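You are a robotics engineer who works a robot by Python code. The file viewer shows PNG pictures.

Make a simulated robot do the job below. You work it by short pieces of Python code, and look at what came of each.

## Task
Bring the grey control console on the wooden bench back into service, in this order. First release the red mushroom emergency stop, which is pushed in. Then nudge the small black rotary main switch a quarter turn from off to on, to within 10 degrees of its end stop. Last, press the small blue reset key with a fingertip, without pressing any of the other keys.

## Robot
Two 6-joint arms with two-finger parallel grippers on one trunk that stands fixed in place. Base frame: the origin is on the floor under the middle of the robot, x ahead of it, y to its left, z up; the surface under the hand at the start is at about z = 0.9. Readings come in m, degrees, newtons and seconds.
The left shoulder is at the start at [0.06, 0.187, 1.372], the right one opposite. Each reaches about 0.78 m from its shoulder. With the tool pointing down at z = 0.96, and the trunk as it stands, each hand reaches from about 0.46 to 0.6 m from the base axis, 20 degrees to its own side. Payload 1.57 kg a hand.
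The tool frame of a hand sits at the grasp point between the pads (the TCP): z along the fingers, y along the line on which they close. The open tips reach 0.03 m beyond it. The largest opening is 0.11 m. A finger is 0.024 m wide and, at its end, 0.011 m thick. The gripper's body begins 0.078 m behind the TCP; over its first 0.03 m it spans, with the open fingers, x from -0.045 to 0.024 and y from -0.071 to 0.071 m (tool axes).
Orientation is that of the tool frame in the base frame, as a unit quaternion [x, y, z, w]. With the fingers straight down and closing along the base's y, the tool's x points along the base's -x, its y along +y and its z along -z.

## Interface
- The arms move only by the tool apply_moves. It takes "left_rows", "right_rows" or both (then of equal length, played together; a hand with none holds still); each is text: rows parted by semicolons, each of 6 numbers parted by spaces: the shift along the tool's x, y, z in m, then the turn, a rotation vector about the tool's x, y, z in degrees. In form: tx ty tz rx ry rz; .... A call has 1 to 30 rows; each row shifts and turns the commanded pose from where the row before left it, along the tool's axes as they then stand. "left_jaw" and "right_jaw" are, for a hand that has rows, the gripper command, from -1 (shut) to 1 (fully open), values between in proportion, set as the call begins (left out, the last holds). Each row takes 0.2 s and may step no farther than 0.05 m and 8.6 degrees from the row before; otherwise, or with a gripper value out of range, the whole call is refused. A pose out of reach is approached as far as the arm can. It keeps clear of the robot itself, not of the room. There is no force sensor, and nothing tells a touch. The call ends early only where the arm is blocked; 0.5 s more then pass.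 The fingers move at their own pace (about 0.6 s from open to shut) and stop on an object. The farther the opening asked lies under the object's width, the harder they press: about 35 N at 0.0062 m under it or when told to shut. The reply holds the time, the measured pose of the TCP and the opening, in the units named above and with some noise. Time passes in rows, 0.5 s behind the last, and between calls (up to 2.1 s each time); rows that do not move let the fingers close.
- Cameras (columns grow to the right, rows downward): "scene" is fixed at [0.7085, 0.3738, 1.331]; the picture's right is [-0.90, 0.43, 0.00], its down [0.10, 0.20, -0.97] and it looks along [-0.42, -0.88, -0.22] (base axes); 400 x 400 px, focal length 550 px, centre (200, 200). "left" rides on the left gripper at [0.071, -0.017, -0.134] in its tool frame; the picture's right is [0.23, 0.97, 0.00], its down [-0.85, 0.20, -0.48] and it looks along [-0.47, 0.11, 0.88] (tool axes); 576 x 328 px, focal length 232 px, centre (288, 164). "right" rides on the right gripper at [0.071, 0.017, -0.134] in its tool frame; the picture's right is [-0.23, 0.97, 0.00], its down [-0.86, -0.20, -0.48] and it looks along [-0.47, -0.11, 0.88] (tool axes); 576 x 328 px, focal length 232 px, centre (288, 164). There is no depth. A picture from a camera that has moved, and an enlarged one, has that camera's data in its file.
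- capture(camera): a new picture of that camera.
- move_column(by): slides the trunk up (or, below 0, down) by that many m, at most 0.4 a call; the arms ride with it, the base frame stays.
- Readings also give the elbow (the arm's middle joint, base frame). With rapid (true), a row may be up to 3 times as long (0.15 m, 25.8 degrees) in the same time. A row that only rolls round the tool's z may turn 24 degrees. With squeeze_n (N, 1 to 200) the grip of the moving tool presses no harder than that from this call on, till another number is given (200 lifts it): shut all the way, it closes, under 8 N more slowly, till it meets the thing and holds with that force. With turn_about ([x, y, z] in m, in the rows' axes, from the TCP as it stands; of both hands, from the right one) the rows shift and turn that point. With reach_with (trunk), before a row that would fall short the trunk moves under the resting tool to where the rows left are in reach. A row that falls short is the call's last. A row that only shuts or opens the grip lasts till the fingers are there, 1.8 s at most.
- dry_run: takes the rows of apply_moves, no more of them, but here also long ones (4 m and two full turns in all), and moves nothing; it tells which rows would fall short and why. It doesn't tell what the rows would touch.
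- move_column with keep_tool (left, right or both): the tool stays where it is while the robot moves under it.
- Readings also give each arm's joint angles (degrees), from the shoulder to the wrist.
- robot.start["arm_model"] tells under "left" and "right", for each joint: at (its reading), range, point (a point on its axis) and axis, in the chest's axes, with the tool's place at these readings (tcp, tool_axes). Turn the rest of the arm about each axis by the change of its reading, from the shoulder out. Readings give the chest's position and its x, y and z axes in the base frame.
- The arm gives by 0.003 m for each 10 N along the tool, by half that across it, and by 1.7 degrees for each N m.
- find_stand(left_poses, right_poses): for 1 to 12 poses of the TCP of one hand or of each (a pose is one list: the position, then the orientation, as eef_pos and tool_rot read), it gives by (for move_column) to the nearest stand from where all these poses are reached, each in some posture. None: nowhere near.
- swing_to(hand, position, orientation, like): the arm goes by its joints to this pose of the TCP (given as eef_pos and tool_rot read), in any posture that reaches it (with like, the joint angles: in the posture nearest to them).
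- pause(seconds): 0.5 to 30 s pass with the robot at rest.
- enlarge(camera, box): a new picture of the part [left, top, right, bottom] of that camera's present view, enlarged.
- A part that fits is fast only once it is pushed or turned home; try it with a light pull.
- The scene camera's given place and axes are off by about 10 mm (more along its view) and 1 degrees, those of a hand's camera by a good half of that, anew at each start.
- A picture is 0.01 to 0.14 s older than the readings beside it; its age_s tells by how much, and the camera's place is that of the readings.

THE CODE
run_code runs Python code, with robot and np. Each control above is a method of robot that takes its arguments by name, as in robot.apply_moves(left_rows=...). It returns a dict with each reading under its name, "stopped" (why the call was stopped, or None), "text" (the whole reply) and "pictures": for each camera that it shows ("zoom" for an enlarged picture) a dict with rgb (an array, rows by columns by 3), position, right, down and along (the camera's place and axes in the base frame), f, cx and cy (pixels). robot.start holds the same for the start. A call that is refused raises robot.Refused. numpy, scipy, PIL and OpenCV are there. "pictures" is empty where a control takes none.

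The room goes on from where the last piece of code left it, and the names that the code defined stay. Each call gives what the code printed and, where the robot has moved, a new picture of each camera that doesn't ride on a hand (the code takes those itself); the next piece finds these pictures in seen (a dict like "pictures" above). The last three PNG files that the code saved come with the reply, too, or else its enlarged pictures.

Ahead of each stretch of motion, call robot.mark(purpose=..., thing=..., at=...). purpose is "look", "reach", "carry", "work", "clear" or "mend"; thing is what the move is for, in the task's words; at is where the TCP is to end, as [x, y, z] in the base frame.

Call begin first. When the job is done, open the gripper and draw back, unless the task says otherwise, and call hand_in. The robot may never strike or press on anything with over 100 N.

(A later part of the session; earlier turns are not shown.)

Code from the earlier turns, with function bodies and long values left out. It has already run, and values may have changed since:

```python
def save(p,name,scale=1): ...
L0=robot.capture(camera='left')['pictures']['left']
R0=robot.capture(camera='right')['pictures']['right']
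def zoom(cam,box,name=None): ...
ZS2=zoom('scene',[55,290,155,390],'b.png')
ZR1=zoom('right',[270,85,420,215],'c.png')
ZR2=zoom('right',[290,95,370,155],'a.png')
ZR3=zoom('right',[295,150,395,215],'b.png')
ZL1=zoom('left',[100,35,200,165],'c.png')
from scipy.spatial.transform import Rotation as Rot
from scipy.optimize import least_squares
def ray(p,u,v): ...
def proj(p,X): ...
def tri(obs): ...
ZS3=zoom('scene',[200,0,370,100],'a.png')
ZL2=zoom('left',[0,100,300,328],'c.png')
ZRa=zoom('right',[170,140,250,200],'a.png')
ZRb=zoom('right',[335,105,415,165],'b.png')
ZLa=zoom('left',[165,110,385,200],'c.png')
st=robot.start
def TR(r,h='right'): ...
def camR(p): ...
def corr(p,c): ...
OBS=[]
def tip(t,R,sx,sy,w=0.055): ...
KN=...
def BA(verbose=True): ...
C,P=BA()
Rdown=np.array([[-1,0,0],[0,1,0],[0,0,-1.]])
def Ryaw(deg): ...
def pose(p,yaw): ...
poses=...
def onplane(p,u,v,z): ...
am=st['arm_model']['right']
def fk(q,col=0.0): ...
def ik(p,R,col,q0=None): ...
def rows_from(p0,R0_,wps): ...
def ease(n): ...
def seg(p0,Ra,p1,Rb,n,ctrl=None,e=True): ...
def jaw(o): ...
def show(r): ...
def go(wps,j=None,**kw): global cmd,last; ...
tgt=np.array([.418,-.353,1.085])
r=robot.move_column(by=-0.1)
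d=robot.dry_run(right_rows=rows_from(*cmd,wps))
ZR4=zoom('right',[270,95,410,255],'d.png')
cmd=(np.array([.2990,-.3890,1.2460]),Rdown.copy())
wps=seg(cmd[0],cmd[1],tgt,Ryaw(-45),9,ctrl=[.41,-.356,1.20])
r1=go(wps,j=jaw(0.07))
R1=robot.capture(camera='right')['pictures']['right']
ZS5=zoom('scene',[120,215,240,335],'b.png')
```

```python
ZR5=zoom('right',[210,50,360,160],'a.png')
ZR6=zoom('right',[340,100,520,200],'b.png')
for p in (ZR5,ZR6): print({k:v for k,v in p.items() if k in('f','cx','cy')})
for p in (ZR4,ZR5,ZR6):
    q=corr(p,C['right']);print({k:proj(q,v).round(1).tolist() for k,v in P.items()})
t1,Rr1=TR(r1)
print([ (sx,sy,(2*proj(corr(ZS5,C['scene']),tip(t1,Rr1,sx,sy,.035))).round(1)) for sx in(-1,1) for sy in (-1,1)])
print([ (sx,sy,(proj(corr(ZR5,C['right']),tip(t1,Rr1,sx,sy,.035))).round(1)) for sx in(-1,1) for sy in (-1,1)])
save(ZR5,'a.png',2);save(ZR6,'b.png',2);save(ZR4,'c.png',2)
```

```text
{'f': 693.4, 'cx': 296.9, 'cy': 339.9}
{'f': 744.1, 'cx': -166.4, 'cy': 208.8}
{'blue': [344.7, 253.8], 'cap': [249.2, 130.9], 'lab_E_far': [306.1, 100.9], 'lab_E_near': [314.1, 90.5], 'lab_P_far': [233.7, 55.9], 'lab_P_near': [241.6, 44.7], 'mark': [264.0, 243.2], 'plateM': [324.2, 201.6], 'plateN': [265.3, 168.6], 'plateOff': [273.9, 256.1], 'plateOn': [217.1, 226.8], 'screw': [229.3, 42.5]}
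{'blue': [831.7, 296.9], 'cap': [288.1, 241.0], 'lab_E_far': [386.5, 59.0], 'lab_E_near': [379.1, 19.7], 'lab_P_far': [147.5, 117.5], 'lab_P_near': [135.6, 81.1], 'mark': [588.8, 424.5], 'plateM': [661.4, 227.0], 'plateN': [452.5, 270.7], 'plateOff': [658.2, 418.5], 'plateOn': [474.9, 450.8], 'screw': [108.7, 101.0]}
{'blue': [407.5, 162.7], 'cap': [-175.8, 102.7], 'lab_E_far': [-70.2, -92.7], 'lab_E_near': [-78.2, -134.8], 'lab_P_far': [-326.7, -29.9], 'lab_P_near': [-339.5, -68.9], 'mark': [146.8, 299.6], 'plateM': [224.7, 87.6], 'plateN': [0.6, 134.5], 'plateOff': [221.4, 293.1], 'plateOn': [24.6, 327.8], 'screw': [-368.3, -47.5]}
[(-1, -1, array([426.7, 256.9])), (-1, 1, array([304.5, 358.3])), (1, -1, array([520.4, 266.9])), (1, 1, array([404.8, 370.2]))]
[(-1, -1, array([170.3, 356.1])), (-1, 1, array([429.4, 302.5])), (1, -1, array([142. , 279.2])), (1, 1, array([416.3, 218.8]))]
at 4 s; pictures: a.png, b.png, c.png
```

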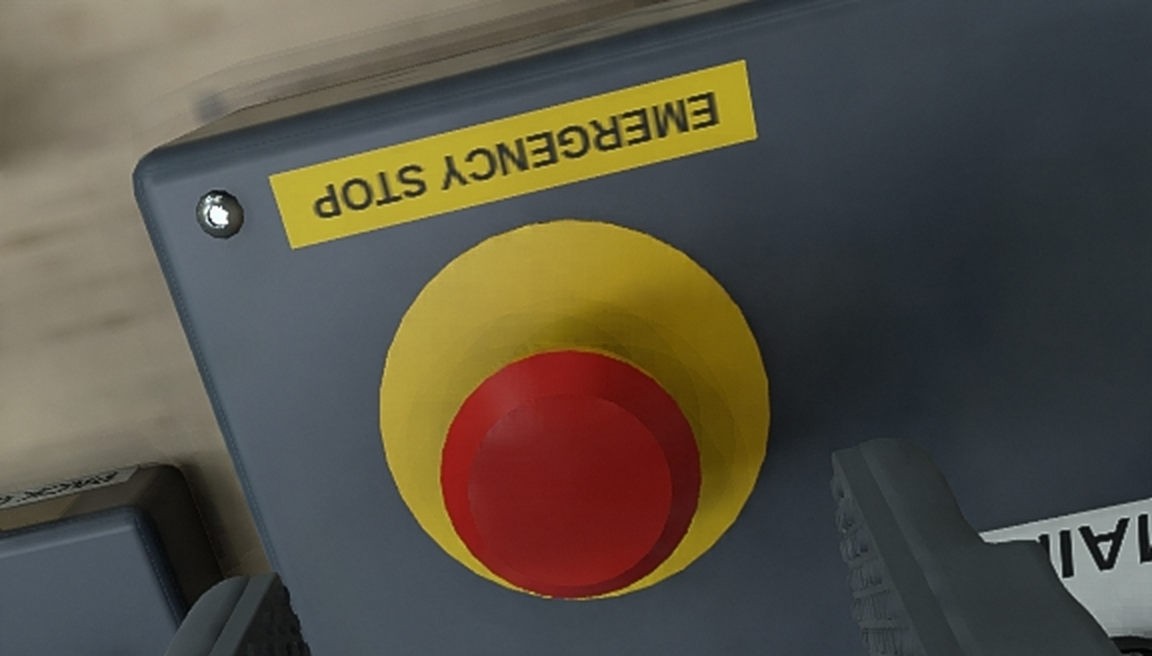

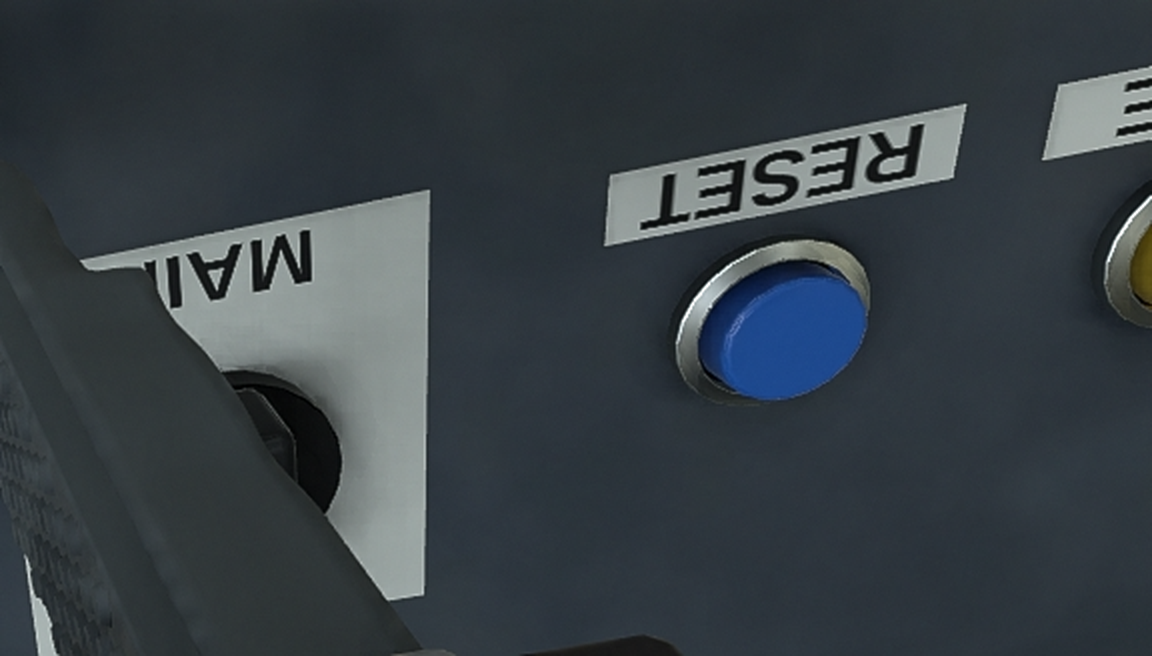

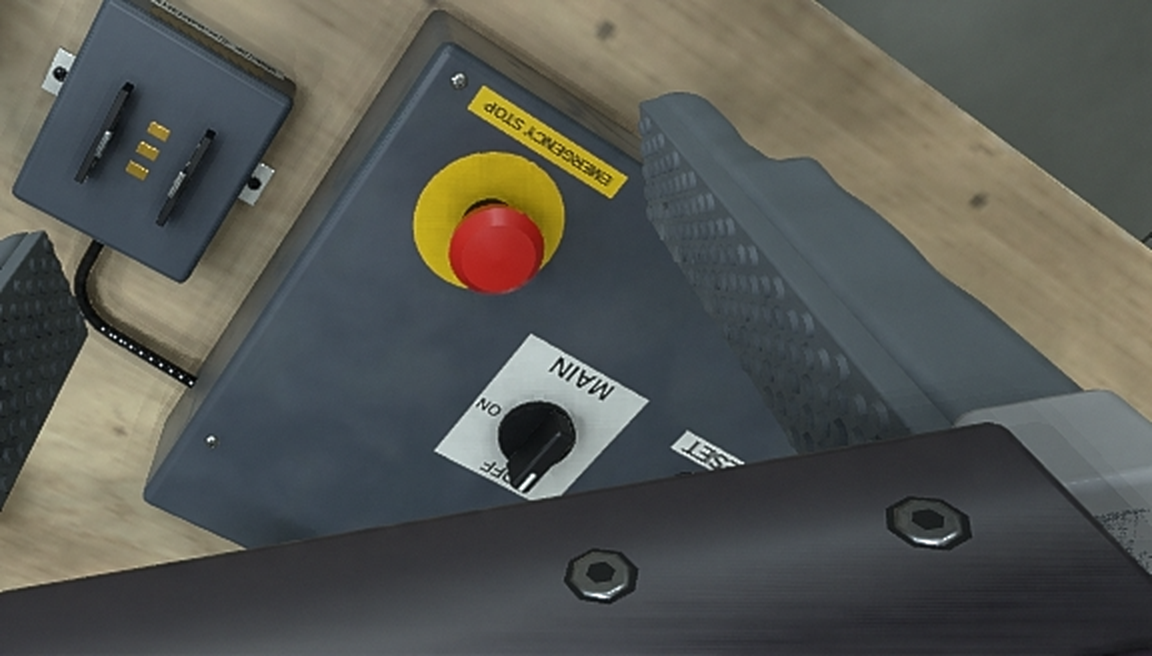

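```python
def add(p,c,s,d,sc=2):
    for k,(u,v) in d.items(): OBS.append((k,c,p,u/sc,v/sc,s*(1.6 if k in('cap','mark','screw') else 1)))
add(ZR5,'right',1.8,{'lab_E_near':(745,60),'lab_E_far':(758,138),'lab_P_near':(269,176),'lab_P_far':(293,249),'screw':(218,215),'cap':(569,495)})
add(ZR6,'right',2.0,{'plateM':(430,190),'plateOff':(424,595),'blue':(793,338),'rs_T_near':(610,175),'rs_T_far':(605,246),'rs_R_near':(967,103),'rs_R_far':(955,179)})
add(ZR4,'right',1.2,{'lab_E_near':(628,177),'lab_E_far':(612,198),'lab_P_near':(484,86),'lab_P_far':(467,108),'screw':(459,81),'cap':(497,257),'plateM':(650,401),'plateN':(531,334),'plateOn':(434,451),'mark':(528,483),'rs_T_near':(686,430),'rs_T_far':(671,449)})
add(ZS2,'scene',2.5,{'rs_T_near':(408,512),'rs_T_far':(338,500),'rs_R_near':(219,695),'rs_R_far':(143,680)})
add(ZR3,'right',2,{'rs_T_near':(341,131),'rs_T_far':(325,150),'rs_R_near':(426,180),'rs_R_far':(410,199)},sc=1)
KN+=[(tip(t1,Rr1,1,-1,.035),'right',ZR5,278/2,573/2,2.5),(tip(t1,Rr1,1,1,.035),'right',ZR5,832/2,451/2,2.5)]
KN+=[(tip(t1,Rr1,-1,-1,.035),'scene',ZS5,423/2,247/2,2),(tip(t1,Rr1,1,-1,.035),'scene',ZS5,519/2,257/2,2),(tip(t1,Rr1,1,1,.035),'scene',ZS5,403/2,362/2,2.5)]
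C,P=BA()
```

```text
scene [-15.0983   4.1272  11.3853] [-0.2684 -0.4419  0.4214]
left [ 4.6421 -7.3287  1.1336] [ 0.1769 -0.3227  0.6072]
right [ 5.197  -1.8528  1.1187] [ 0.52   -0.4811 -0.0897]
blue [ 0.6029 -0.2798  0.9809] [0.9 0.8 1.1]
cap [ 0.4178 -0.3562  1.0111] [0.8 0.8 1.5]
lab_E_far [ 0.4187 -0.2993  0.9735] [0.6 0.5 1. ]
lab_E_near [ 0.4101 -0.291   0.9737] [0.6 0.5 1. ]
lab_P_far [ 0.3616 -0.3558  0.974 ] [0.5 0.6 1. ]
lab_P_near [ 0.3532 -0.3473  0.9743] [0.5 0.6 1. ]
mark [ 0.5515 -0.3618  1.0006] [1.3 1.3 1.7]
plateM [ 0.5356 -0.2932  0.973 ] [0.8 0.7 1.1]
plateN [ 0.4821 -0.346   0.9734] [0.7 0.8 1.1]
plateOff [ 0.5958 -0.3541  0.973 ] [0.8 0.9 1.1]
plateOn [ 0.5405 -0.4061  0.9751] [1.8 1.1 2.6]
rs_R_far [ 0.609  -0.2452  0.9724] [1.  0.8 1.1]
rs_R_near [ 0.5995 -0.236   0.9723] [1.  0.8 1.1]
rs_T_far [ 0.5687 -0.2846  0.9728] [0.9 0.8 1.1]
rs_T_near [ 0.5595 -0.2755  0.9728] [0.8 0.7 1.1]
screw [ 0.3486 -0.3572  0.9754] [0.7 0.9 1.6]
rms 0.5080701803378739 [('kn', 'right', array([ 1.6, -1.9]))]
at 4 s; pictures: none, as the robot has not moved
```

```python
g=np.array([.4176,-.3565,1.0195])
robot.mark(purpose='reach',thing='red mushroom emergency stop',at=g.tolist())
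r2=go(seg(cmd[0],cmd[1],g,Ryaw(-45),5))
ZS6=zoom('scene',[140,255,230,345],'a.png')
ZR7=zoom('right',[210,80,370,200]);save(ZR7,'b.png',2)
```

```text
t 5.8 stopped None pos [ 0.4168 -0.3598  1.0188] err mm [-0.8 -3.3 -0.7] rot err [-0.02  0.26  0.23] open 0.07 [25.4, 45.1, 0.0, 100.7, -0.4, 34.2, 19.9]
at 6 s; pictures: scene, a.png, b.png
```

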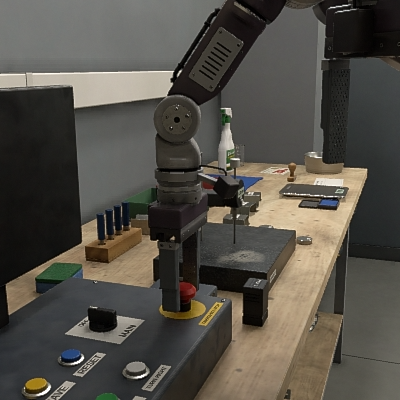

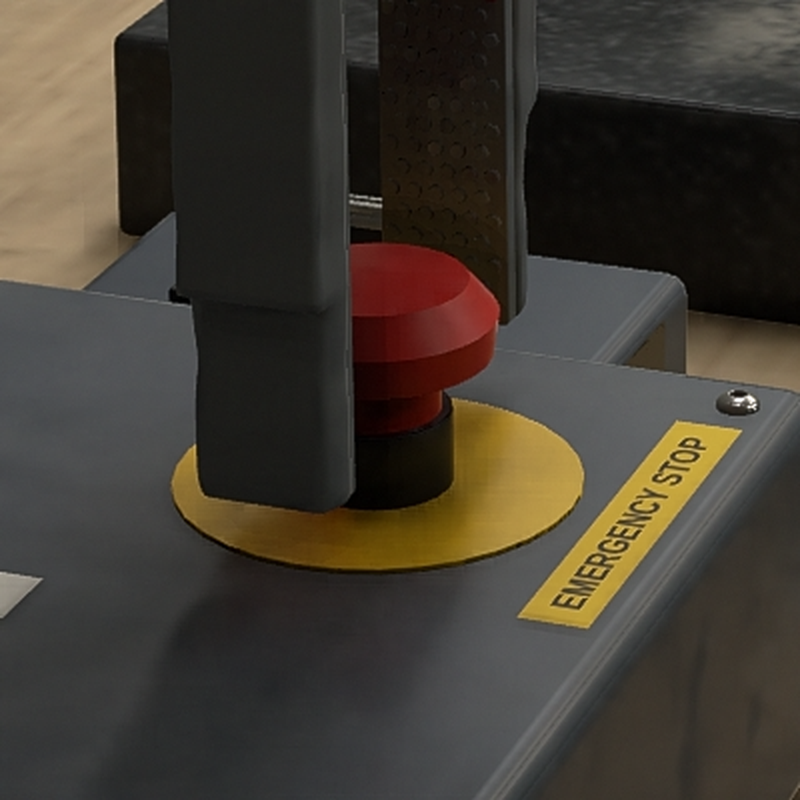

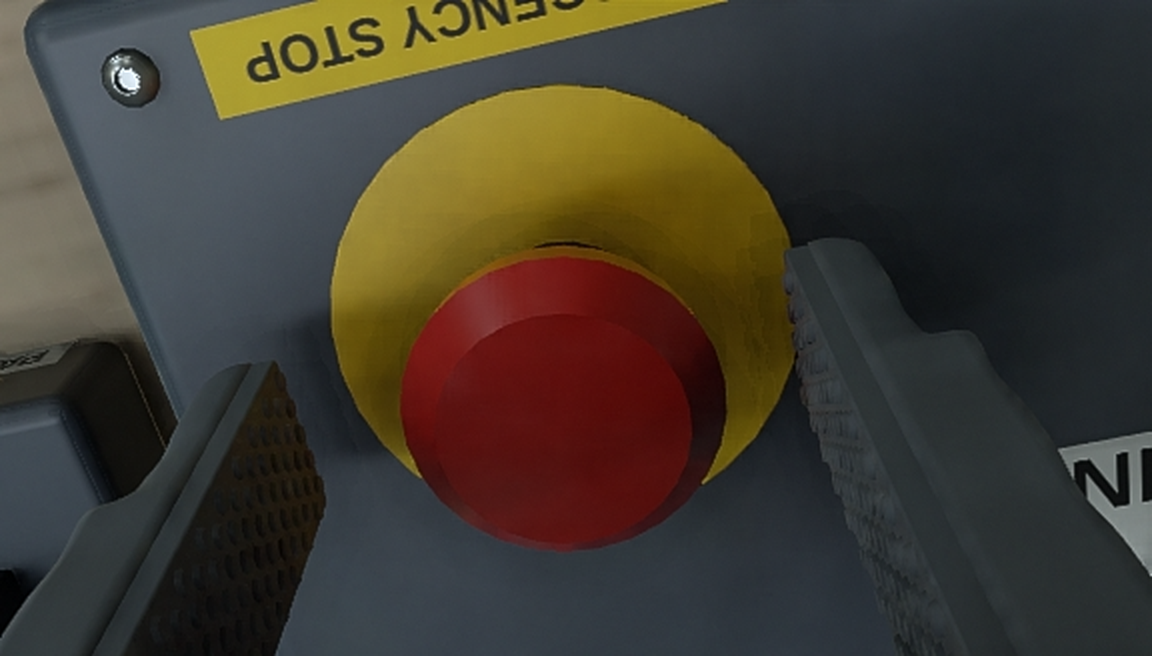

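```python
t2,Rr2=TR(r2)
q=corr(ZR7,C['right'])
print(ZR7['position'])
for nm,u,v,z in (('rim',563,403,1.0025),('top',562,430,1.0095),('disc',563,307,0.9745),('labPfar',220,120,0.974),('labPnear',190,30,0.974)):
    X=onplane(q,u/2,v/2,z);print(nm,X,'tool',(Rr2.T@(X-t2)*1000).round(1))
print([ (sx,sy,(2*proj(q,tip(t2,Rr2,sx,sy,.035))).round(1)) for sx in(-1,1) for sy in (-1,1)])
print([ (sx,sy,(2*proj(corr(ZS6,C['scene']),tip(t2,Rr2,sx,sy,.035))).round(1)) for sx in(-1,1) for sy in (-1,1)])
for i in range(4):
    p=robot.capture(camera='right');print(p['pictures']['right']['position'],p.get('right_eef_pos'))
```

```text
[ 0.3796 -0.2965  1.1529]
rim [ 0.4189 -0.3542  1.0025] tool [ 2.4  5.5 16.3]
top [ 0.4191 -0.3546  1.0095] tool [2.  5.4 9.3]
disc [ 0.4174 -0.3524  0.9745] tool [ 4.7  5.8 44.3]
labPfar [ 0.3627 -0.3543  0.974 ] tool [ 42.2 -34.1  45. ]
labPnear [ 0.3542 -0.3455  0.974 ] tool [ 54.4 -33.7  45.1]
[(-1, -1, array([318.8, 502.1])), (-1, 1, array([789.9, 404.1])), (1, -1, array([265.7, 362.9])), (1, 1, array([763.6, 252. ]))]
[(-1, -1, array([389.5, 306.3])), (-1, 1, array([234.1, 463. ])), (1, -1, array([510.8, 322. ])), (1, 1, array([363.6, 481.4]))]
[ 0.3796 -0.2965  1.1529] None
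[ 0.3796 -0.2965  1.1529] None
[ 0.3796 -0.2965  1.1529] None
[ 0.3796 -0.2965  1.1529] None
at 6 s; pictures: none, as the robot has not moved
```

```python
MNT={'right':np.array([.071,.017,-.134]),'left':np.array([.071,-.017,-.134])}
STOPS={} # name -> dict(hand,t,R)
stopof={}
def reg(name,hand,r,pics):
    t,R=TR(r,hand);tc=np.array(pics[0]['position'])-R@MNT[hand]
    STOPS[name]=dict(hand=hand,t=(t+tc)/2,R=R);print(name,'tcp',t,'from cam',tc)
    for p in pics: stopof[id(p)]=name
reg('r0','right',st,[R0,ZR1,ZR2,ZR3,ZRa,ZRb]);reg('l0','left',st,[L0,ZL1,ZL2,ZLa])
reg('r05','right',r,[ZR4]);reg('r1','right',r1,[R1,ZR5,ZR6]);reg('r2','right',r2,[ZR7])
add(ZR7,'right',2.0,{'lab_P_far':(220,120),'lab_P_near':(190,30),'screw':(128,78),'cap':(562,436)})
add(ZS6,'scene',2.0,{'lab_E_near':(589,629),'lab_E_far':(518,618),'lab_P_near':(742,429),'lab_P_far':(677,421)})
# finger points: (stop, tool point, cam, pic, u, v, s)
def tp(sx,sy,w): return np.array([sx*.0115,sy*w,.03])
FP=[('r0',tp(1,-1,.055),'right',ZRa,290,61,3),('r0',tp(-1,-1,.055),'right',ZRa,349,199,3),('r0',tp(1,1,.055),'right',ZRb,181,80,3),('r0',tp(-1,1,.055),'right',ZRb,192,236,3),
('l0',tp(1,-1,.055),'left',ZLa,124,90,3),('l0',tp(1,1,.055),'left',ZLa,502,169,3),('l0',tp(-1,1,.055),'left',ZLa,476,231,3),
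('r0',tp(-1,-1,.055),'scene',ZS3,46,180.5,2),('r0',tp(1,-1,.055),'scene',ZS3,75.5,180.5,2),('r0',tp(-1,1,.055),'scene',ZS3,129,181.5,2),('l0',tp(-1,-1,.055),'scene',ZS3,311,156.5,2),('l0',tp(1,-1,.055),'scene',ZS3,355,156.5,2),
('r1',tp(1,-1,.035),'right',ZR5,139,286.5,2),('r1',tp(1,1,.035),'right',ZR5,416,225.5,2),
('r1',tp(-1,-1,.035),'scene',ZS5,211.5,123.5,2),('r1',tp(1,-1,.035),'scene',ZS5,259.5,128.5,2),('r1',tp(1,1,.035),'scene',ZS5,201.5,181,2.5),
('r2',tp(1,-1,.035),'right',ZR7,137.5,180,2),('r2',tp(1,1,.035),'right',ZR7,392.5,125,2),('r2',tp(-1,-1,.035),'right',ZR7,163.5,248,2.5),
('r2',tp(1,-1,.035),'scene',ZS6,253,162,2.5),('r2',tp(1,1,.035),'scene',ZS6,178,245,3)]
def BA2(verbose=True):
    names=sorted({o[0] for o in OBS});cams=['scene','left','right'];sn=list(STOPS)
    X0=[P[n] if n in P else tri([(o[2],o[3],o[4]) for o in OBS if o[0]==n])[0] for n in names]
    ns=len(sn);x0=np.r_[np.zeros(18+6*ns),np.ravel(X0)]
    sig=np.r_[[.008,.008,.015],[np.radians(.8)]*3,([.004]*3+[np.radians(.5)]*3)*2,([.0008]*3+[np.radians(.1)]*3)*ns]
    def unpack(x):
        C={c:x[6*i:6*i+6] for i,c in enumerate(cams)};S={}
        for i,n in enumerate(sn):
            e=x[18+6*i:24+6*i];dR=Rot.from_rotvec(e[3:]).as_matrix();S[n]=(STOPS[n]['t']+e[:3],dR@STOPS[n]['R'],dR)
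        return C,S,dict(zip(names,x[18+6*ns:].reshape(-1,3)))
    def res(x):
        C,S,P=unpack(x);r=[x[:len(sig)]/sig];cache={}
        def g(p,c):
            if id(p) not in cache: cache[id(p)]=truecam(p,c,C,S)
            return cache[id(p)]
        for n,c,p,u,v,s in OBS: r.append((proj(g(p,c),P[n])-[u,v])/s)
        for k,X,c,p,u,v,s in FP: r.append((proj(g(p,c),S[k][0]+S[k][1]@X)-[u,v])/s)
        return np.concatenate(r)
    s=least_squares(res,x0,x_scale=0.01,loss='soft_l1',f_scale=2.0)
    C_,S_,P_=unpack(s.x)
    if verbose:
        for c in cams: print(c,C_[c][:3]*1000,np.degrees(C_[c][3:]))
        for n in sn: print(n,S_[n][0])
        for n in names: print(n,P_[n])
        r=res(s.x)[len(sig):].reshape(-1,2)
        print('rms',np.sqrt((r**2).mean()),[(o[0],rr.round(1)) for o,rr in zip(OBS+FP,r) if np.abs(rr).max()>1.5])
    return C_,S_,P_
def truecam(p,c,C,S):
    if c!='scene':
        t,R,dR=S[stopof[id(p)]];p=dict(p);p['position']=t+R@MNT[c]
        for k in('right','down','along'): p[k]=dR@np.array(p[k])
    return corr(p,C[c])
C,S,P=BA2()
print('cap in tool',S['r2'][1].T@(P['cap']-S['r2'][0])*1000)
q=truecam(ZR7,'right',C,S)
for nm,u,v,dz in (('rim',563,403,.029),('top',562,430,.036),('disc',563,307,0.001)):
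    X=onplane(q,u/2,v/2,P['lab_P_far'][2]+dz);print(nm,X,'tool',(S['r2'][1].T@(X-S['r2'][0])*1000).round(1))
```

```text
r0 tcp [ 0.2993 -0.3892  1.3465] from cam [ 0.299  -0.3896  1.3462]
l0 tcp [ 0.3416 -0.0512  1.358 ] from cam [ 0.3415 -0.0521  1.3593]
r05 tcp [ 0.2987 -0.3888  1.245 ] from cam [ 0.2976 -0.3899  1.2449]
r1 tcp [ 0.4183 -0.3524  1.0832] from cam [ 0.4175 -0.3533  1.0835]
r2 tcp [ 0.4168 -0.3598  1.0188] from cam [ 0.4174 -0.3586  1.0188]
scene [-12.1023   1.0483  14.7811] [-0.4643 -0.6251  0.3642]
left [ 3.3839 -6.9511  0.1463] [ 0.1953 -0.1742  0.5203]
right [ 3.5892 -2.0983  1.5581] [ 0.4898 -0.1568 -0.2069]
r0 [ 0.2991 -0.3893  1.3458]
l0 [ 0.3414 -0.0516  1.3585]
r05 [ 0.2985 -0.39    1.245 ]
r1 [ 0.4178 -0.3521  1.0839]
r2 [ 0.4169 -0.3593  1.0189]
blue [ 0.6015 -0.2779  0.9828]
cap [ 0.4177 -0.3551  1.0122]
lab_E_far [ 0.4183 -0.2983  0.975 ]
lab_E_near [ 0.4097 -0.29    0.9751]
lab_P_far [ 0.3618 -0.3549  0.9752]
lab_P_near [ 0.3534 -0.3463  0.9755]
mark [ 0.5508 -0.3602  1.0021]
plateM [ 0.5347 -0.2917  0.9747]
plateN [ 0.4817 -0.3446  0.9749]
plateOff [ 0.5948 -0.3519  0.9747]
plateOn [ 0.5399 -0.4043  0.9768]
rs_R_far [ 0.6075 -0.2434  0.9744]
rs_R_near [ 0.598  -0.2343  0.9743]
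rs_T_far [ 0.5677 -0.283   0.9747]
rs_T_near [ 0.5584 -0.274   0.9746]
screw [ 0.349  -0.3563  0.9763]
rms 0.39580506520444225 [('r2', array([-1.6, -0.4]))]
cap in tool [2.4654 3.5718 6.6608]
rim [ 0.4174 -0.3545  1.0042] tool [ 3.   3.8 14.7]
top [ 0.4175 -0.3548  1.0112] tool [2.7 3.6 7.7]
disc [ 0.416  -0.3528  0.9762] tool [ 5.1  4.1 42.7]
at 6 s; pictures: none, as the robot has not moved
```

```python
g=np.array([.4181,-.3530,1.0195])
robot.mark(purpose='reach',thing='red mushroom emergency stop',at=[.4176,-.355,1.019])
r3=go([(g,Ryaw(-45))]*4,j=-1)
ZS7=zoom('scene',[140,255,230,345],'a.png')
ZR8=zoom('right',[210,80,370,200]);save(ZR8,'b.png',2);print(ZR8['position']-TR(r3)[1]@MNT['right'])
```

```text
t 7.2 stopped None pos [ 0.4177 -0.3545  1.019 ] err mm [-0.4 -1.5 -0.5] rot err [-0.08  0.41  0.23] open 0.0411 [24.8, 45.2, 0.0, 100.8, -0.4, 34.2, 20.3]
[ 0.4173 -0.3548  1.019 ]
at 7 s; pictures: scene, a.png, b.png
```

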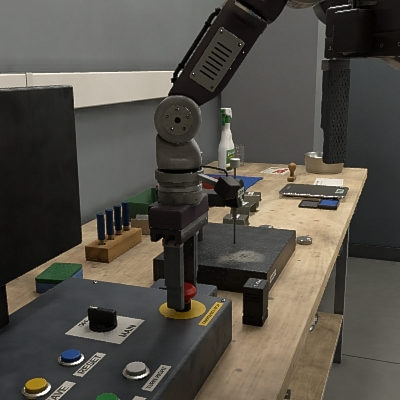

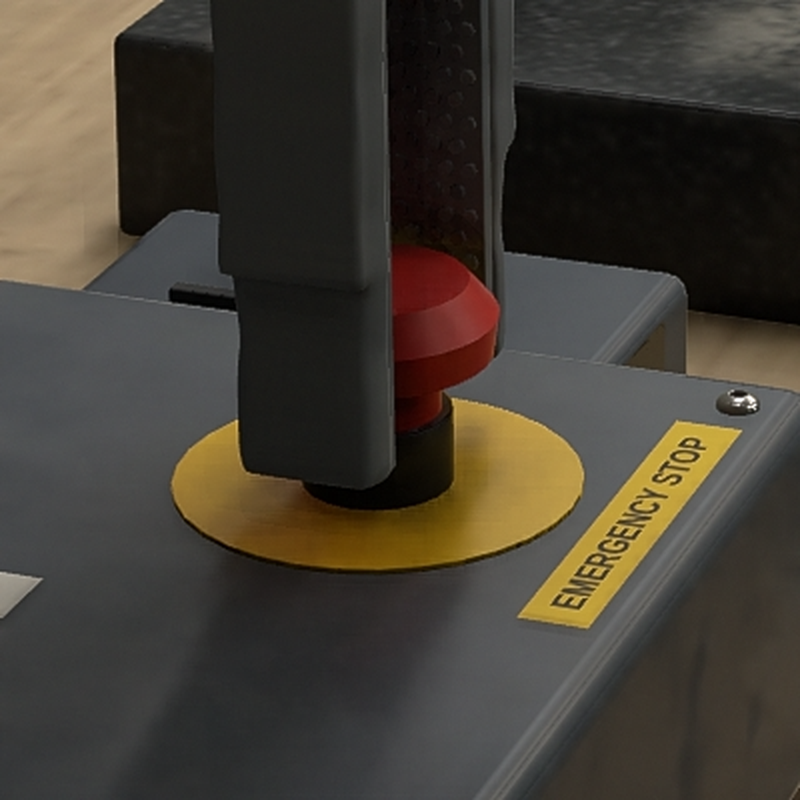

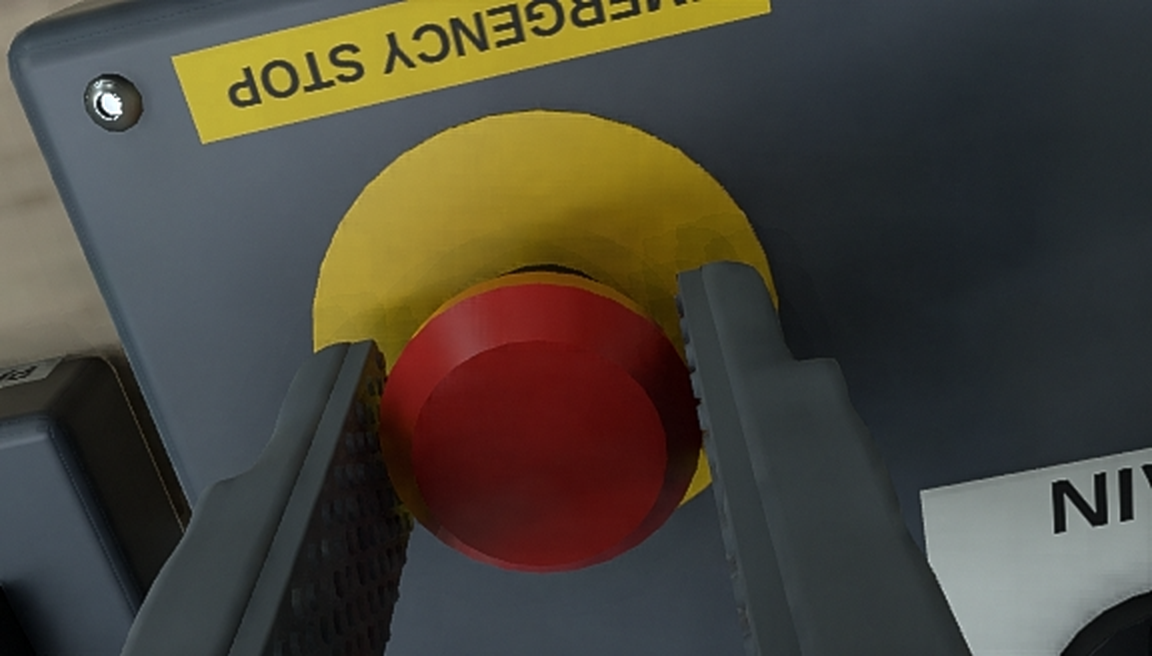

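```python
robot.mark(purpose='work',thing='red mushroom emergency stop',at=[.4176,-.355,1.027])
r4=go(seg(cmd[0],cmd[1],cmd[0]+[0,0,.008],cmd[1],4,e=False))
ZS8=zoom('scene',[140,255,230,345],'a.png')
ZR9=zoom('right',[210,80,370,200]);save(ZR9,'b.png',2);print(ZR9['position']-TR(r4)[1]@MNT['right'])
```

```text
t 8.4 stopped None pos [ 0.4182 -0.3541  1.0271] err mm [ 0.1 -1.1 -0.4] rot err [-0.17  0.19  0.23] open 0.0411 [24.5, 43.7, 0.0, 101.2, -0.6, 35.0, 20.8]
[ 0.4173 -0.3546  1.0272]
at 8 s; pictures: scene, a.png, b.png
```

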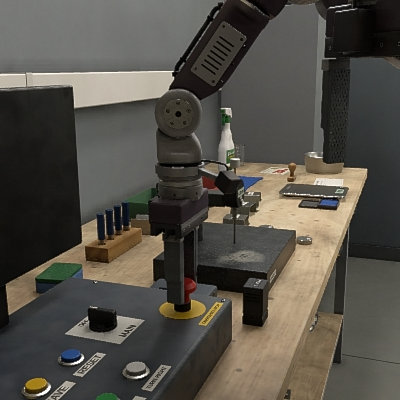

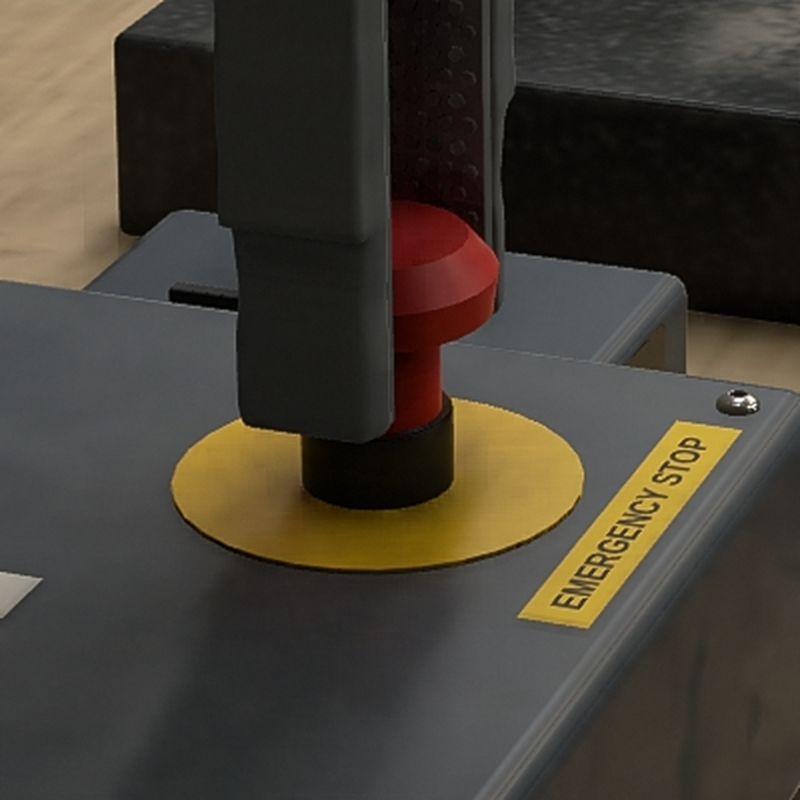

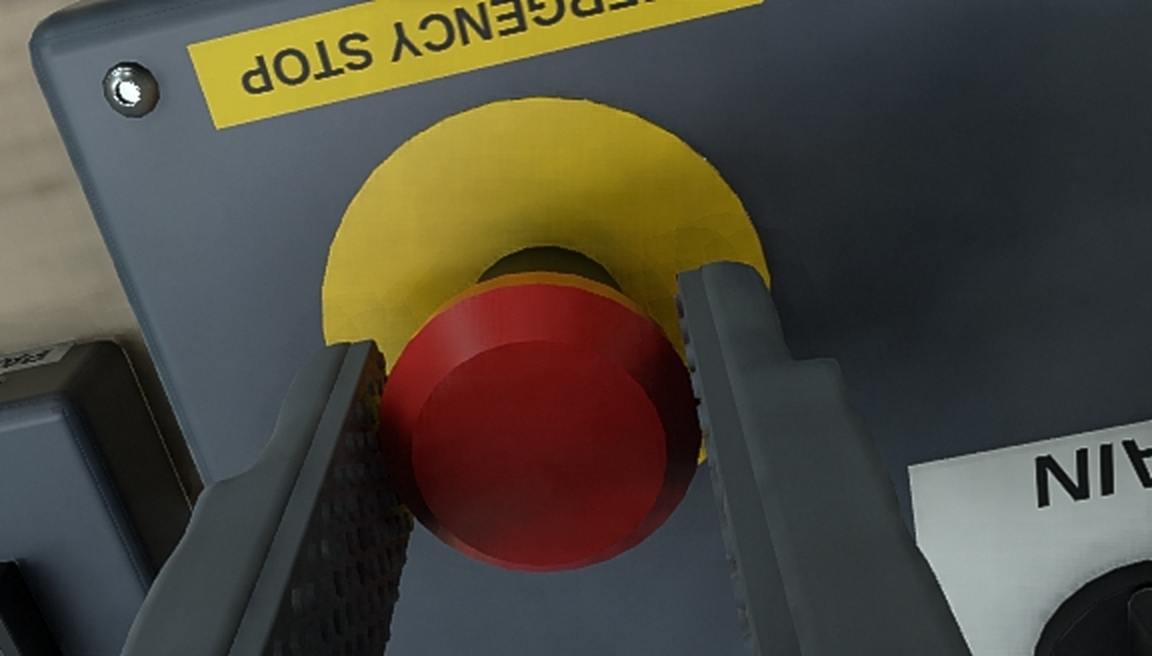

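```python
robot.mark(purpose='work',thing='red mushroom emergency stop',at=[.4176,-.355,1.031])
r5=go(seg(cmd[0],cmd[1],cmd[0]+[0,0,.004],cmd[1],2,e=False))
ZS9=zoom('scene',[140,255,230,345],'a.png')
print(robot.capture(camera='right')['pictures']['right']['position']-TR(r5)[1]@MNT['right'])
def redtop(p):
    a=p['rgb'].astype(int);m=(a[...,0]>80)&(a[...,0]>2*a[...,1])&(a[...,0]>2*a[...,2])
    return [int(np.where(m[:,c])[0].min()) for c in (205,215,225,235)]
print([redtop(p) for p in (ZS6,ZS7,ZS8,ZS9)])
```

```text
t 9.0 stopped None pos [ 0.4182 -0.3541  1.0271] err mm [ 0.1 -1.1 -4.4] rot err [-0.12  0.3   0.23] open 0.0411 [24.5, 43.5, 0.0, 101.4, -0.6, 35.1, 20.7]
[ 0.4172 -0.3547  1.0272]
[[123, 125, 128, 136], [130, 129, 129, 136], [110, 107, 107, 114], [110, 106, 107, 114]]
at 9 s; pictures: scene, a.png
```

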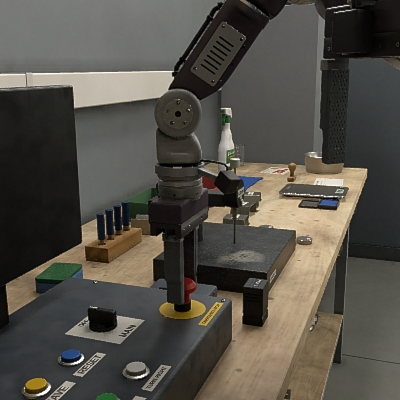

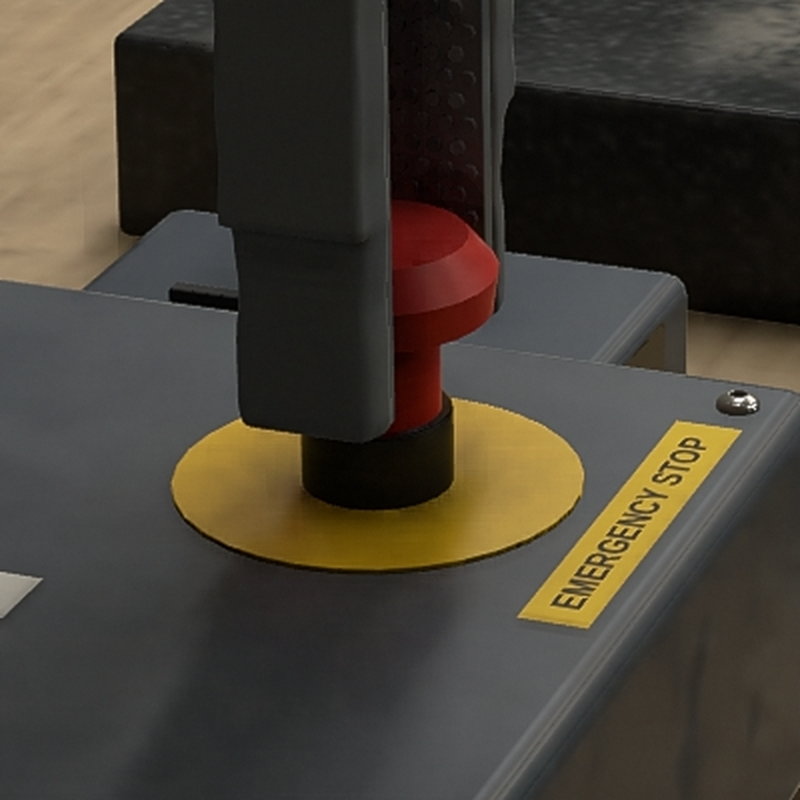

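```python
zp=0.975
for p,c,u,v in ((ZR4,'right',537/2,436/2),(ZR3,'right',184,136),(ZS2,'scene',386/2,281/2),(ZL1,'left',271,262)):
    print(c,onplane(truecam(p,c,C,S),u,v,zp+.006))
sw=np.array([.5385,-.3485])
robot.mark(purpose='clear',thing='red mushroom emergency stop',at=[.4176,-.355,1.07])
p0=cmd[0].copy()
up=np.array([p0[0],p0[1],1.066])
r6=go([(p0-[0,0,.002],cmd[1])]*2+seg(p0-[0,0,.002],cmd[1],up,cmd[1],3),j=jaw(.062))
robot.mark(purpose='reach',thing='small black rotary main switch',at=[sw[0],sw[1],1.016])
r7=go(seg(cmd[0],cmd[1],[sw[0],sw[1],1.062],Ryaw(-45),7,ctrl=[.48,-.351,1.09]),j=jaw(.042))
ZS10=zoom('scene',[60,255,220,365],'a.png')
ZR10=zoom('right',[200,70,440,220]);save(ZR10,'b.png',2);print(ZR10['position']-TR(r7)[1]@MNT['right'])
```

```text
right [ 0.5392 -0.3506  0.981 ]
right [ 0.5402 -0.3508  0.981 ]
scene [ 0.5433 -0.3429  0.981 ]
left [ 0.5389 -0.3504  0.981 ]
t 11.1 stopped None pos [ 0.4169 -0.352   1.0647] err mm [-1.2  1.  -1.3] rot err [-0.12  0.3   0.23] open 0.0618 [24.6, 38.3, 0.0, 101.1, -0.3, 40.8, 20.5]
t 13.0 stopped None pos [ 0.5368 -0.3463  1.0619] err mm [-1.7  2.2 -0.1] rot err [-0.32  0.13  0.23] open 0.0419 [18.2, 58.9, 0.0, 58.6, -0.3, 62.3, 26.7]
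[ 0.5352 -0.3476  1.0622]
at 13 s; pictures: scene, a.png, b.png
```

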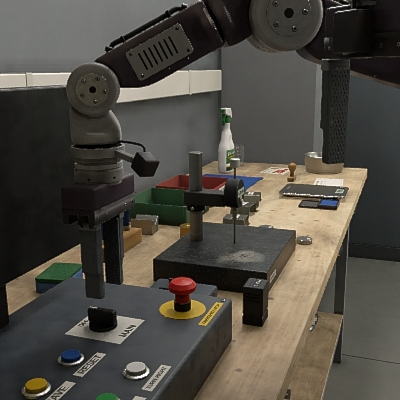

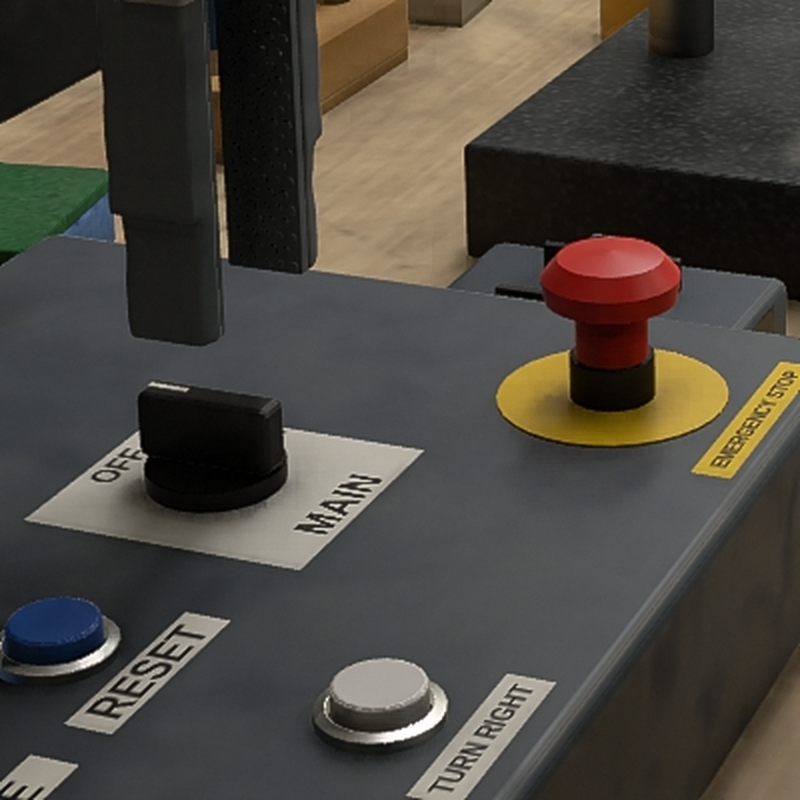

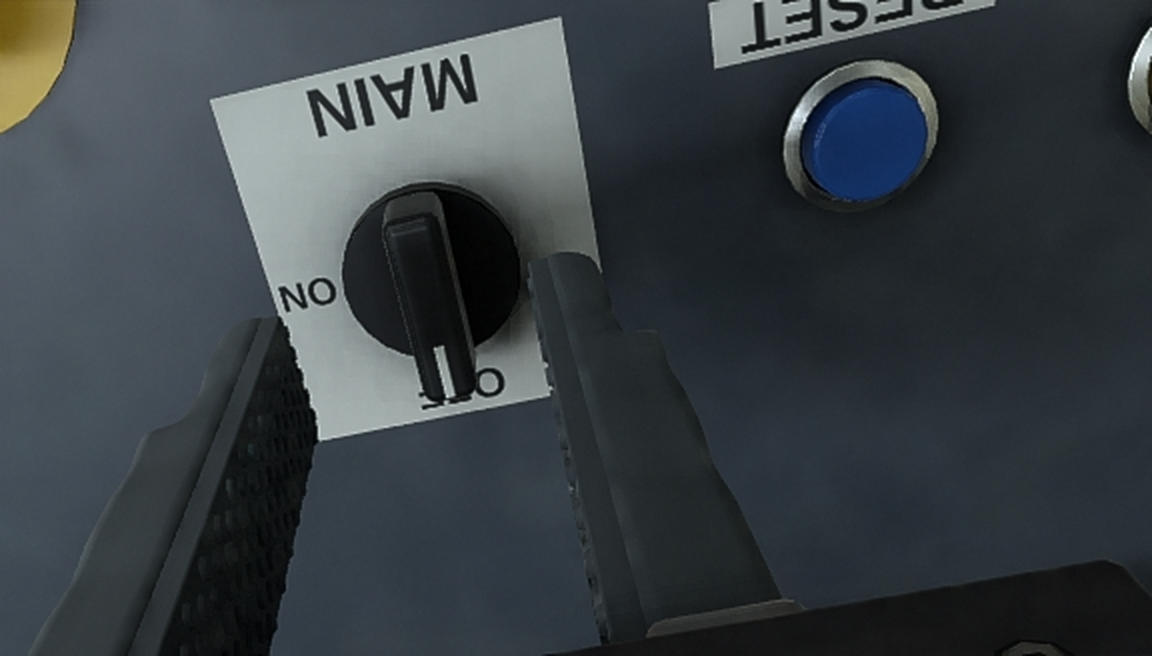

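```python
reg('r7','right',r7,[ZR10])
add(ZR10,'right',1.5,{'plateM':(561,17),'plateN':(210,100),'plateOn':(319,441),'rs_T_far':(715,69),'rs_T_near':(709,2),'blue':(870,141),'mark':(444,372)})
add(ZS10,'scene',1.5,{'plateM':(300,570),'plateN':(424,450),'plateOff':(25,519),'rs_T_near':(230,621),'rs_T_far':(187,613),'rs_R_near':(112,734),'rs_R_far':(65,725),'mark':(168,386)})
FP+=[('r7',tp(1,-1,.021),'right',ZR10,141,159,2),('r7',tp(1,1,.021),'right',ZR10,264,131,2),('r7',tp(-1,-1,.021),'scene',ZS10,114,132,2),('r7',tp(1,-1,.021),'scene',ZS10,152,136.5,2)]
C,S,P=BA2()
q=truecam(ZR10,'right',C,S);zp=np.mean([P[k][2] for k in('plateM','plateN','plateOff','plateOn')]);print('zp',zp)
pts=np.array([onplane(q,u/2,v/2,zp+.006) for u,v in [(342,272),(352,232),(375,205),(480,205),(508,233),(521,270),(512,305),(490,335),(400,353),(365,330),(348,300)]])
A=np.c_[2*pts[:,:2],np.ones(len(pts))];s=np.linalg.lstsq(A,(pts[:,:2]**2).sum(1),rcond=None)[0];ctr=s[:2];print('disc',ctr,np.sqrt(s[2]+ctr@ctr))
zt=P['mark'][2]
a=onplane(q,412/2,224/2,zt);b=onplane(q,449/2,399/2,zt);print('bar',a,b,(a+b)/2,np.degrees(np.arctan2(*(b-a)[1::-1])))
print('plate dir',np.degrees(np.arctan2(*(P['plateOff']-P['plateM'])[1::-1])),np.degrees(np.arctan2(*(P['plateN']-P['plateM'])[1::-1])))
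print('in tool',S['r7'][1].T@(np.r_[ctr,zp]-S['r7'][0])*1000)
qs=truecam(ZS10,'scene',C,S)
for dz in (0,.004,.006,.008,.027): print(dz,2*proj(qs,np.r_[ctr,zp+dz]))
```

```text
r7 tcp [ 0.5368 -0.3463  1.0619] from cam [ 0.5352 -0.3476  1.0622]
scene [-12.0848   0.7558  15.0409] [-0.4852 -0.6232  0.3708]
left [ 3.2354 -6.8874  0.0572] [ 0.2155 -0.1305  0.4772]
right [ 3.3849 -2.118   1.4989] [ 0.478  -0.1212 -0.2195]
r0 [ 0.2991 -0.3893  1.3458]
l0 [ 0.3414 -0.0517  1.3585]
r05 [ 0.2985 -0.39    1.245 ]
r1 [ 0.4179 -0.352   1.0839]
r2 [ 0.417  -0.3592  1.0189]
r7 [ 0.5359 -0.3472  1.062 ]
blue [ 0.6013 -0.2775  0.983 ]
cap [ 0.4177 -0.355   1.0123]
lab_E_far [ 0.4183 -0.2981  0.9751]
lab_E_near [ 0.4097 -0.2899  0.9752]
lab_P_far [ 0.3618 -0.3548  0.9753]
lab_P_near [ 0.3534 -0.3462  0.9756]
mark [ 0.5507 -0.3603  1.0022]
plateM [ 0.5347 -0.2916  0.9749]
plateN [ 0.4818 -0.3443  0.9751]
plateOff [ 0.5947 -0.3517  0.975 ]
plateOn [ 0.5411 -0.4043  0.9753]
rs_R_far [ 0.6073 -0.2432  0.9746]
rs_R_near [ 0.5979 -0.2341  0.9745]
rs_T_far [ 0.5676 -0.2829  0.9748]
rs_T_near [ 0.5584 -0.2737  0.9747]
screw [ 0.349  -0.3562  0.9764]
rms 0.41258666579047004 [('r1', array([ 0.9, -1.5])), ('r7', array([-2. ,  0.4]))]
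zp 0.9750669242194385
disc [ 0.5407 -0.3509] 0.019675130758055666
bar [ 0.5279 -0.3367  1.0022] [ 0.5546 -0.3652  1.0022] [ 0.5412 -0.351   1.0022] -46.95938149687994
plate dir -45.0536573959006 -135.08738640402282
in tool [-5.7889  1.2449 86.955 ]
0 [218.5801 481.89  ]
0.004 [217.8813 468.85  ]
0.006 [217.5313 462.3184]
0.008 [217.1808 455.779 ]
0.027 [213.8305 393.2624]
at 13 s; pictures: none, as the robot has not moved
```

```python
ctr=np.array([.5409,-.3509])
robot.mark(purpose='reach',thing='small black rotary main switch',at=[ctr[0],ctr[1],1.017])
r8=go(seg(cmd[0],cmd[1],[.5420,-.3510,1.0175],Ryaw(-45.5),4,ctrl=[.5420,-.3510,1.05]),j=jaw(.03))
ZS11=zoom('scene',[55,275,155,375],'a.png')
ZR11=zoom('right',[200,90,370,210]);save(ZR11,'b.png',2);print(ZR11['position']-TR(r8)[1]@MNT['right'])
```

```text
t 14.4 stopped None pos [ 0.5408 -0.3493  1.0153] err mm [-1.2  1.7 -2.2] rot err [-0.21  0.09  0.07] open 0.0301 [18.5, 65.3, 0.0, 56.0, -0.2, 58.7, 26.9]
[ 0.5411 -0.3504  1.0177]
at 14 s; pictures: scene, a.png, b.png
```

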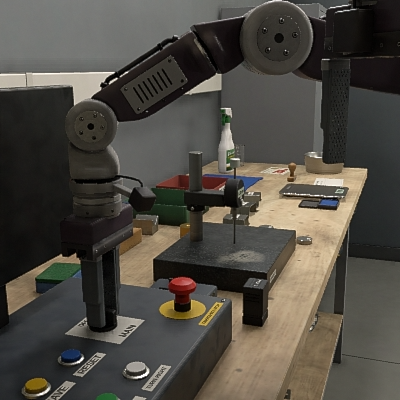

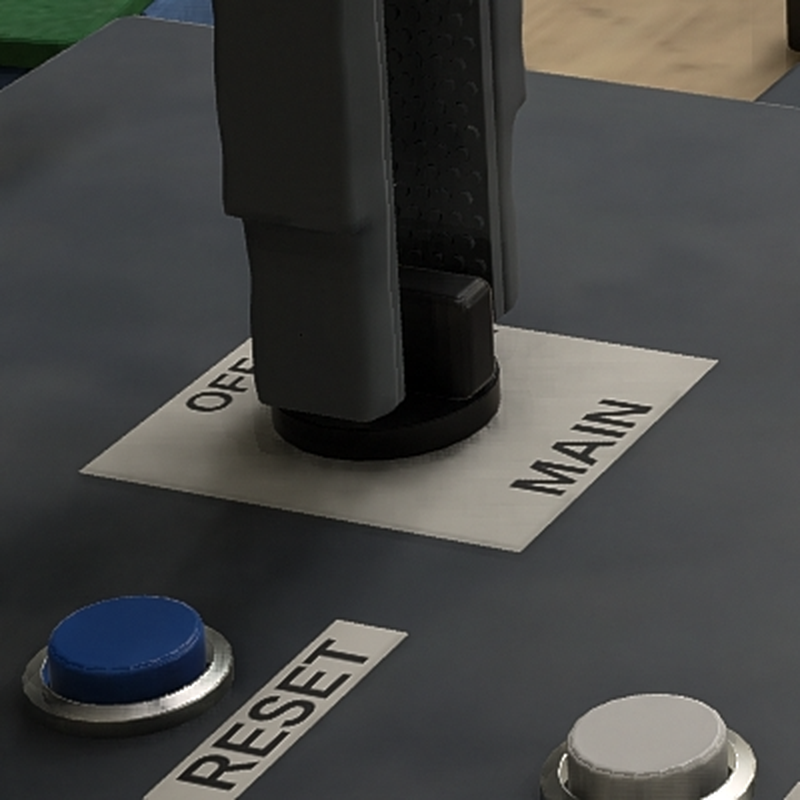

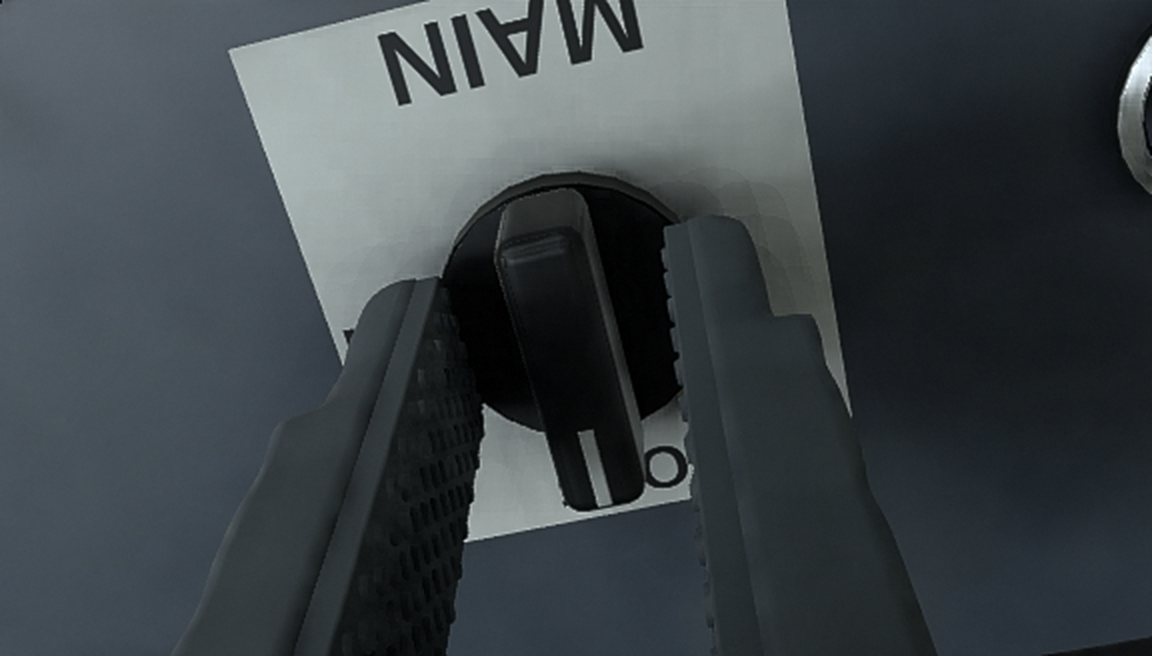

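```python
r9=go([cmd]*2,j=-1)
assert 0.007<r9['right_opening']<0.017
robot.mark(purpose='work',thing='small black rotary main switch',at=[ctr[0],ctr[1],1.017])
r10=go(seg(cmd[0],cmd[1],cmd[0],Ryaw(-135.5),10))
ZS12=zoom('scene',[55,275,155,375],'a.png')
ZR12=zoom('right',[200,90,370,210]);save(ZR12,'b.png',2);print(ZR12['position']-TR(r10)[1]@MNT['right'])
```

```text
t 15.1 stopped None pos [ 0.5405 -0.3492  1.0149] err mm [-1.5  1.8 -2.6] rot err [0.15 0.06 0.22] open 0.0117 [18.6, 65.2, 0.0, 56.3, 0.0, 58.5, 26.7]
t 17.5 stopped None pos [ 0.5408 -0.3496  1.017 ] err mm [-1.2  1.4 -0.5] rot err [ 0.09 -0.21  0.42] open 0.0118 [18.6, 65.2, 0.0, 56.3, 0.2, 58.3, 116.4]
[ 0.5417 -0.3505  1.0162]
at 17 s; pictures: scene, a.png, b.png
```

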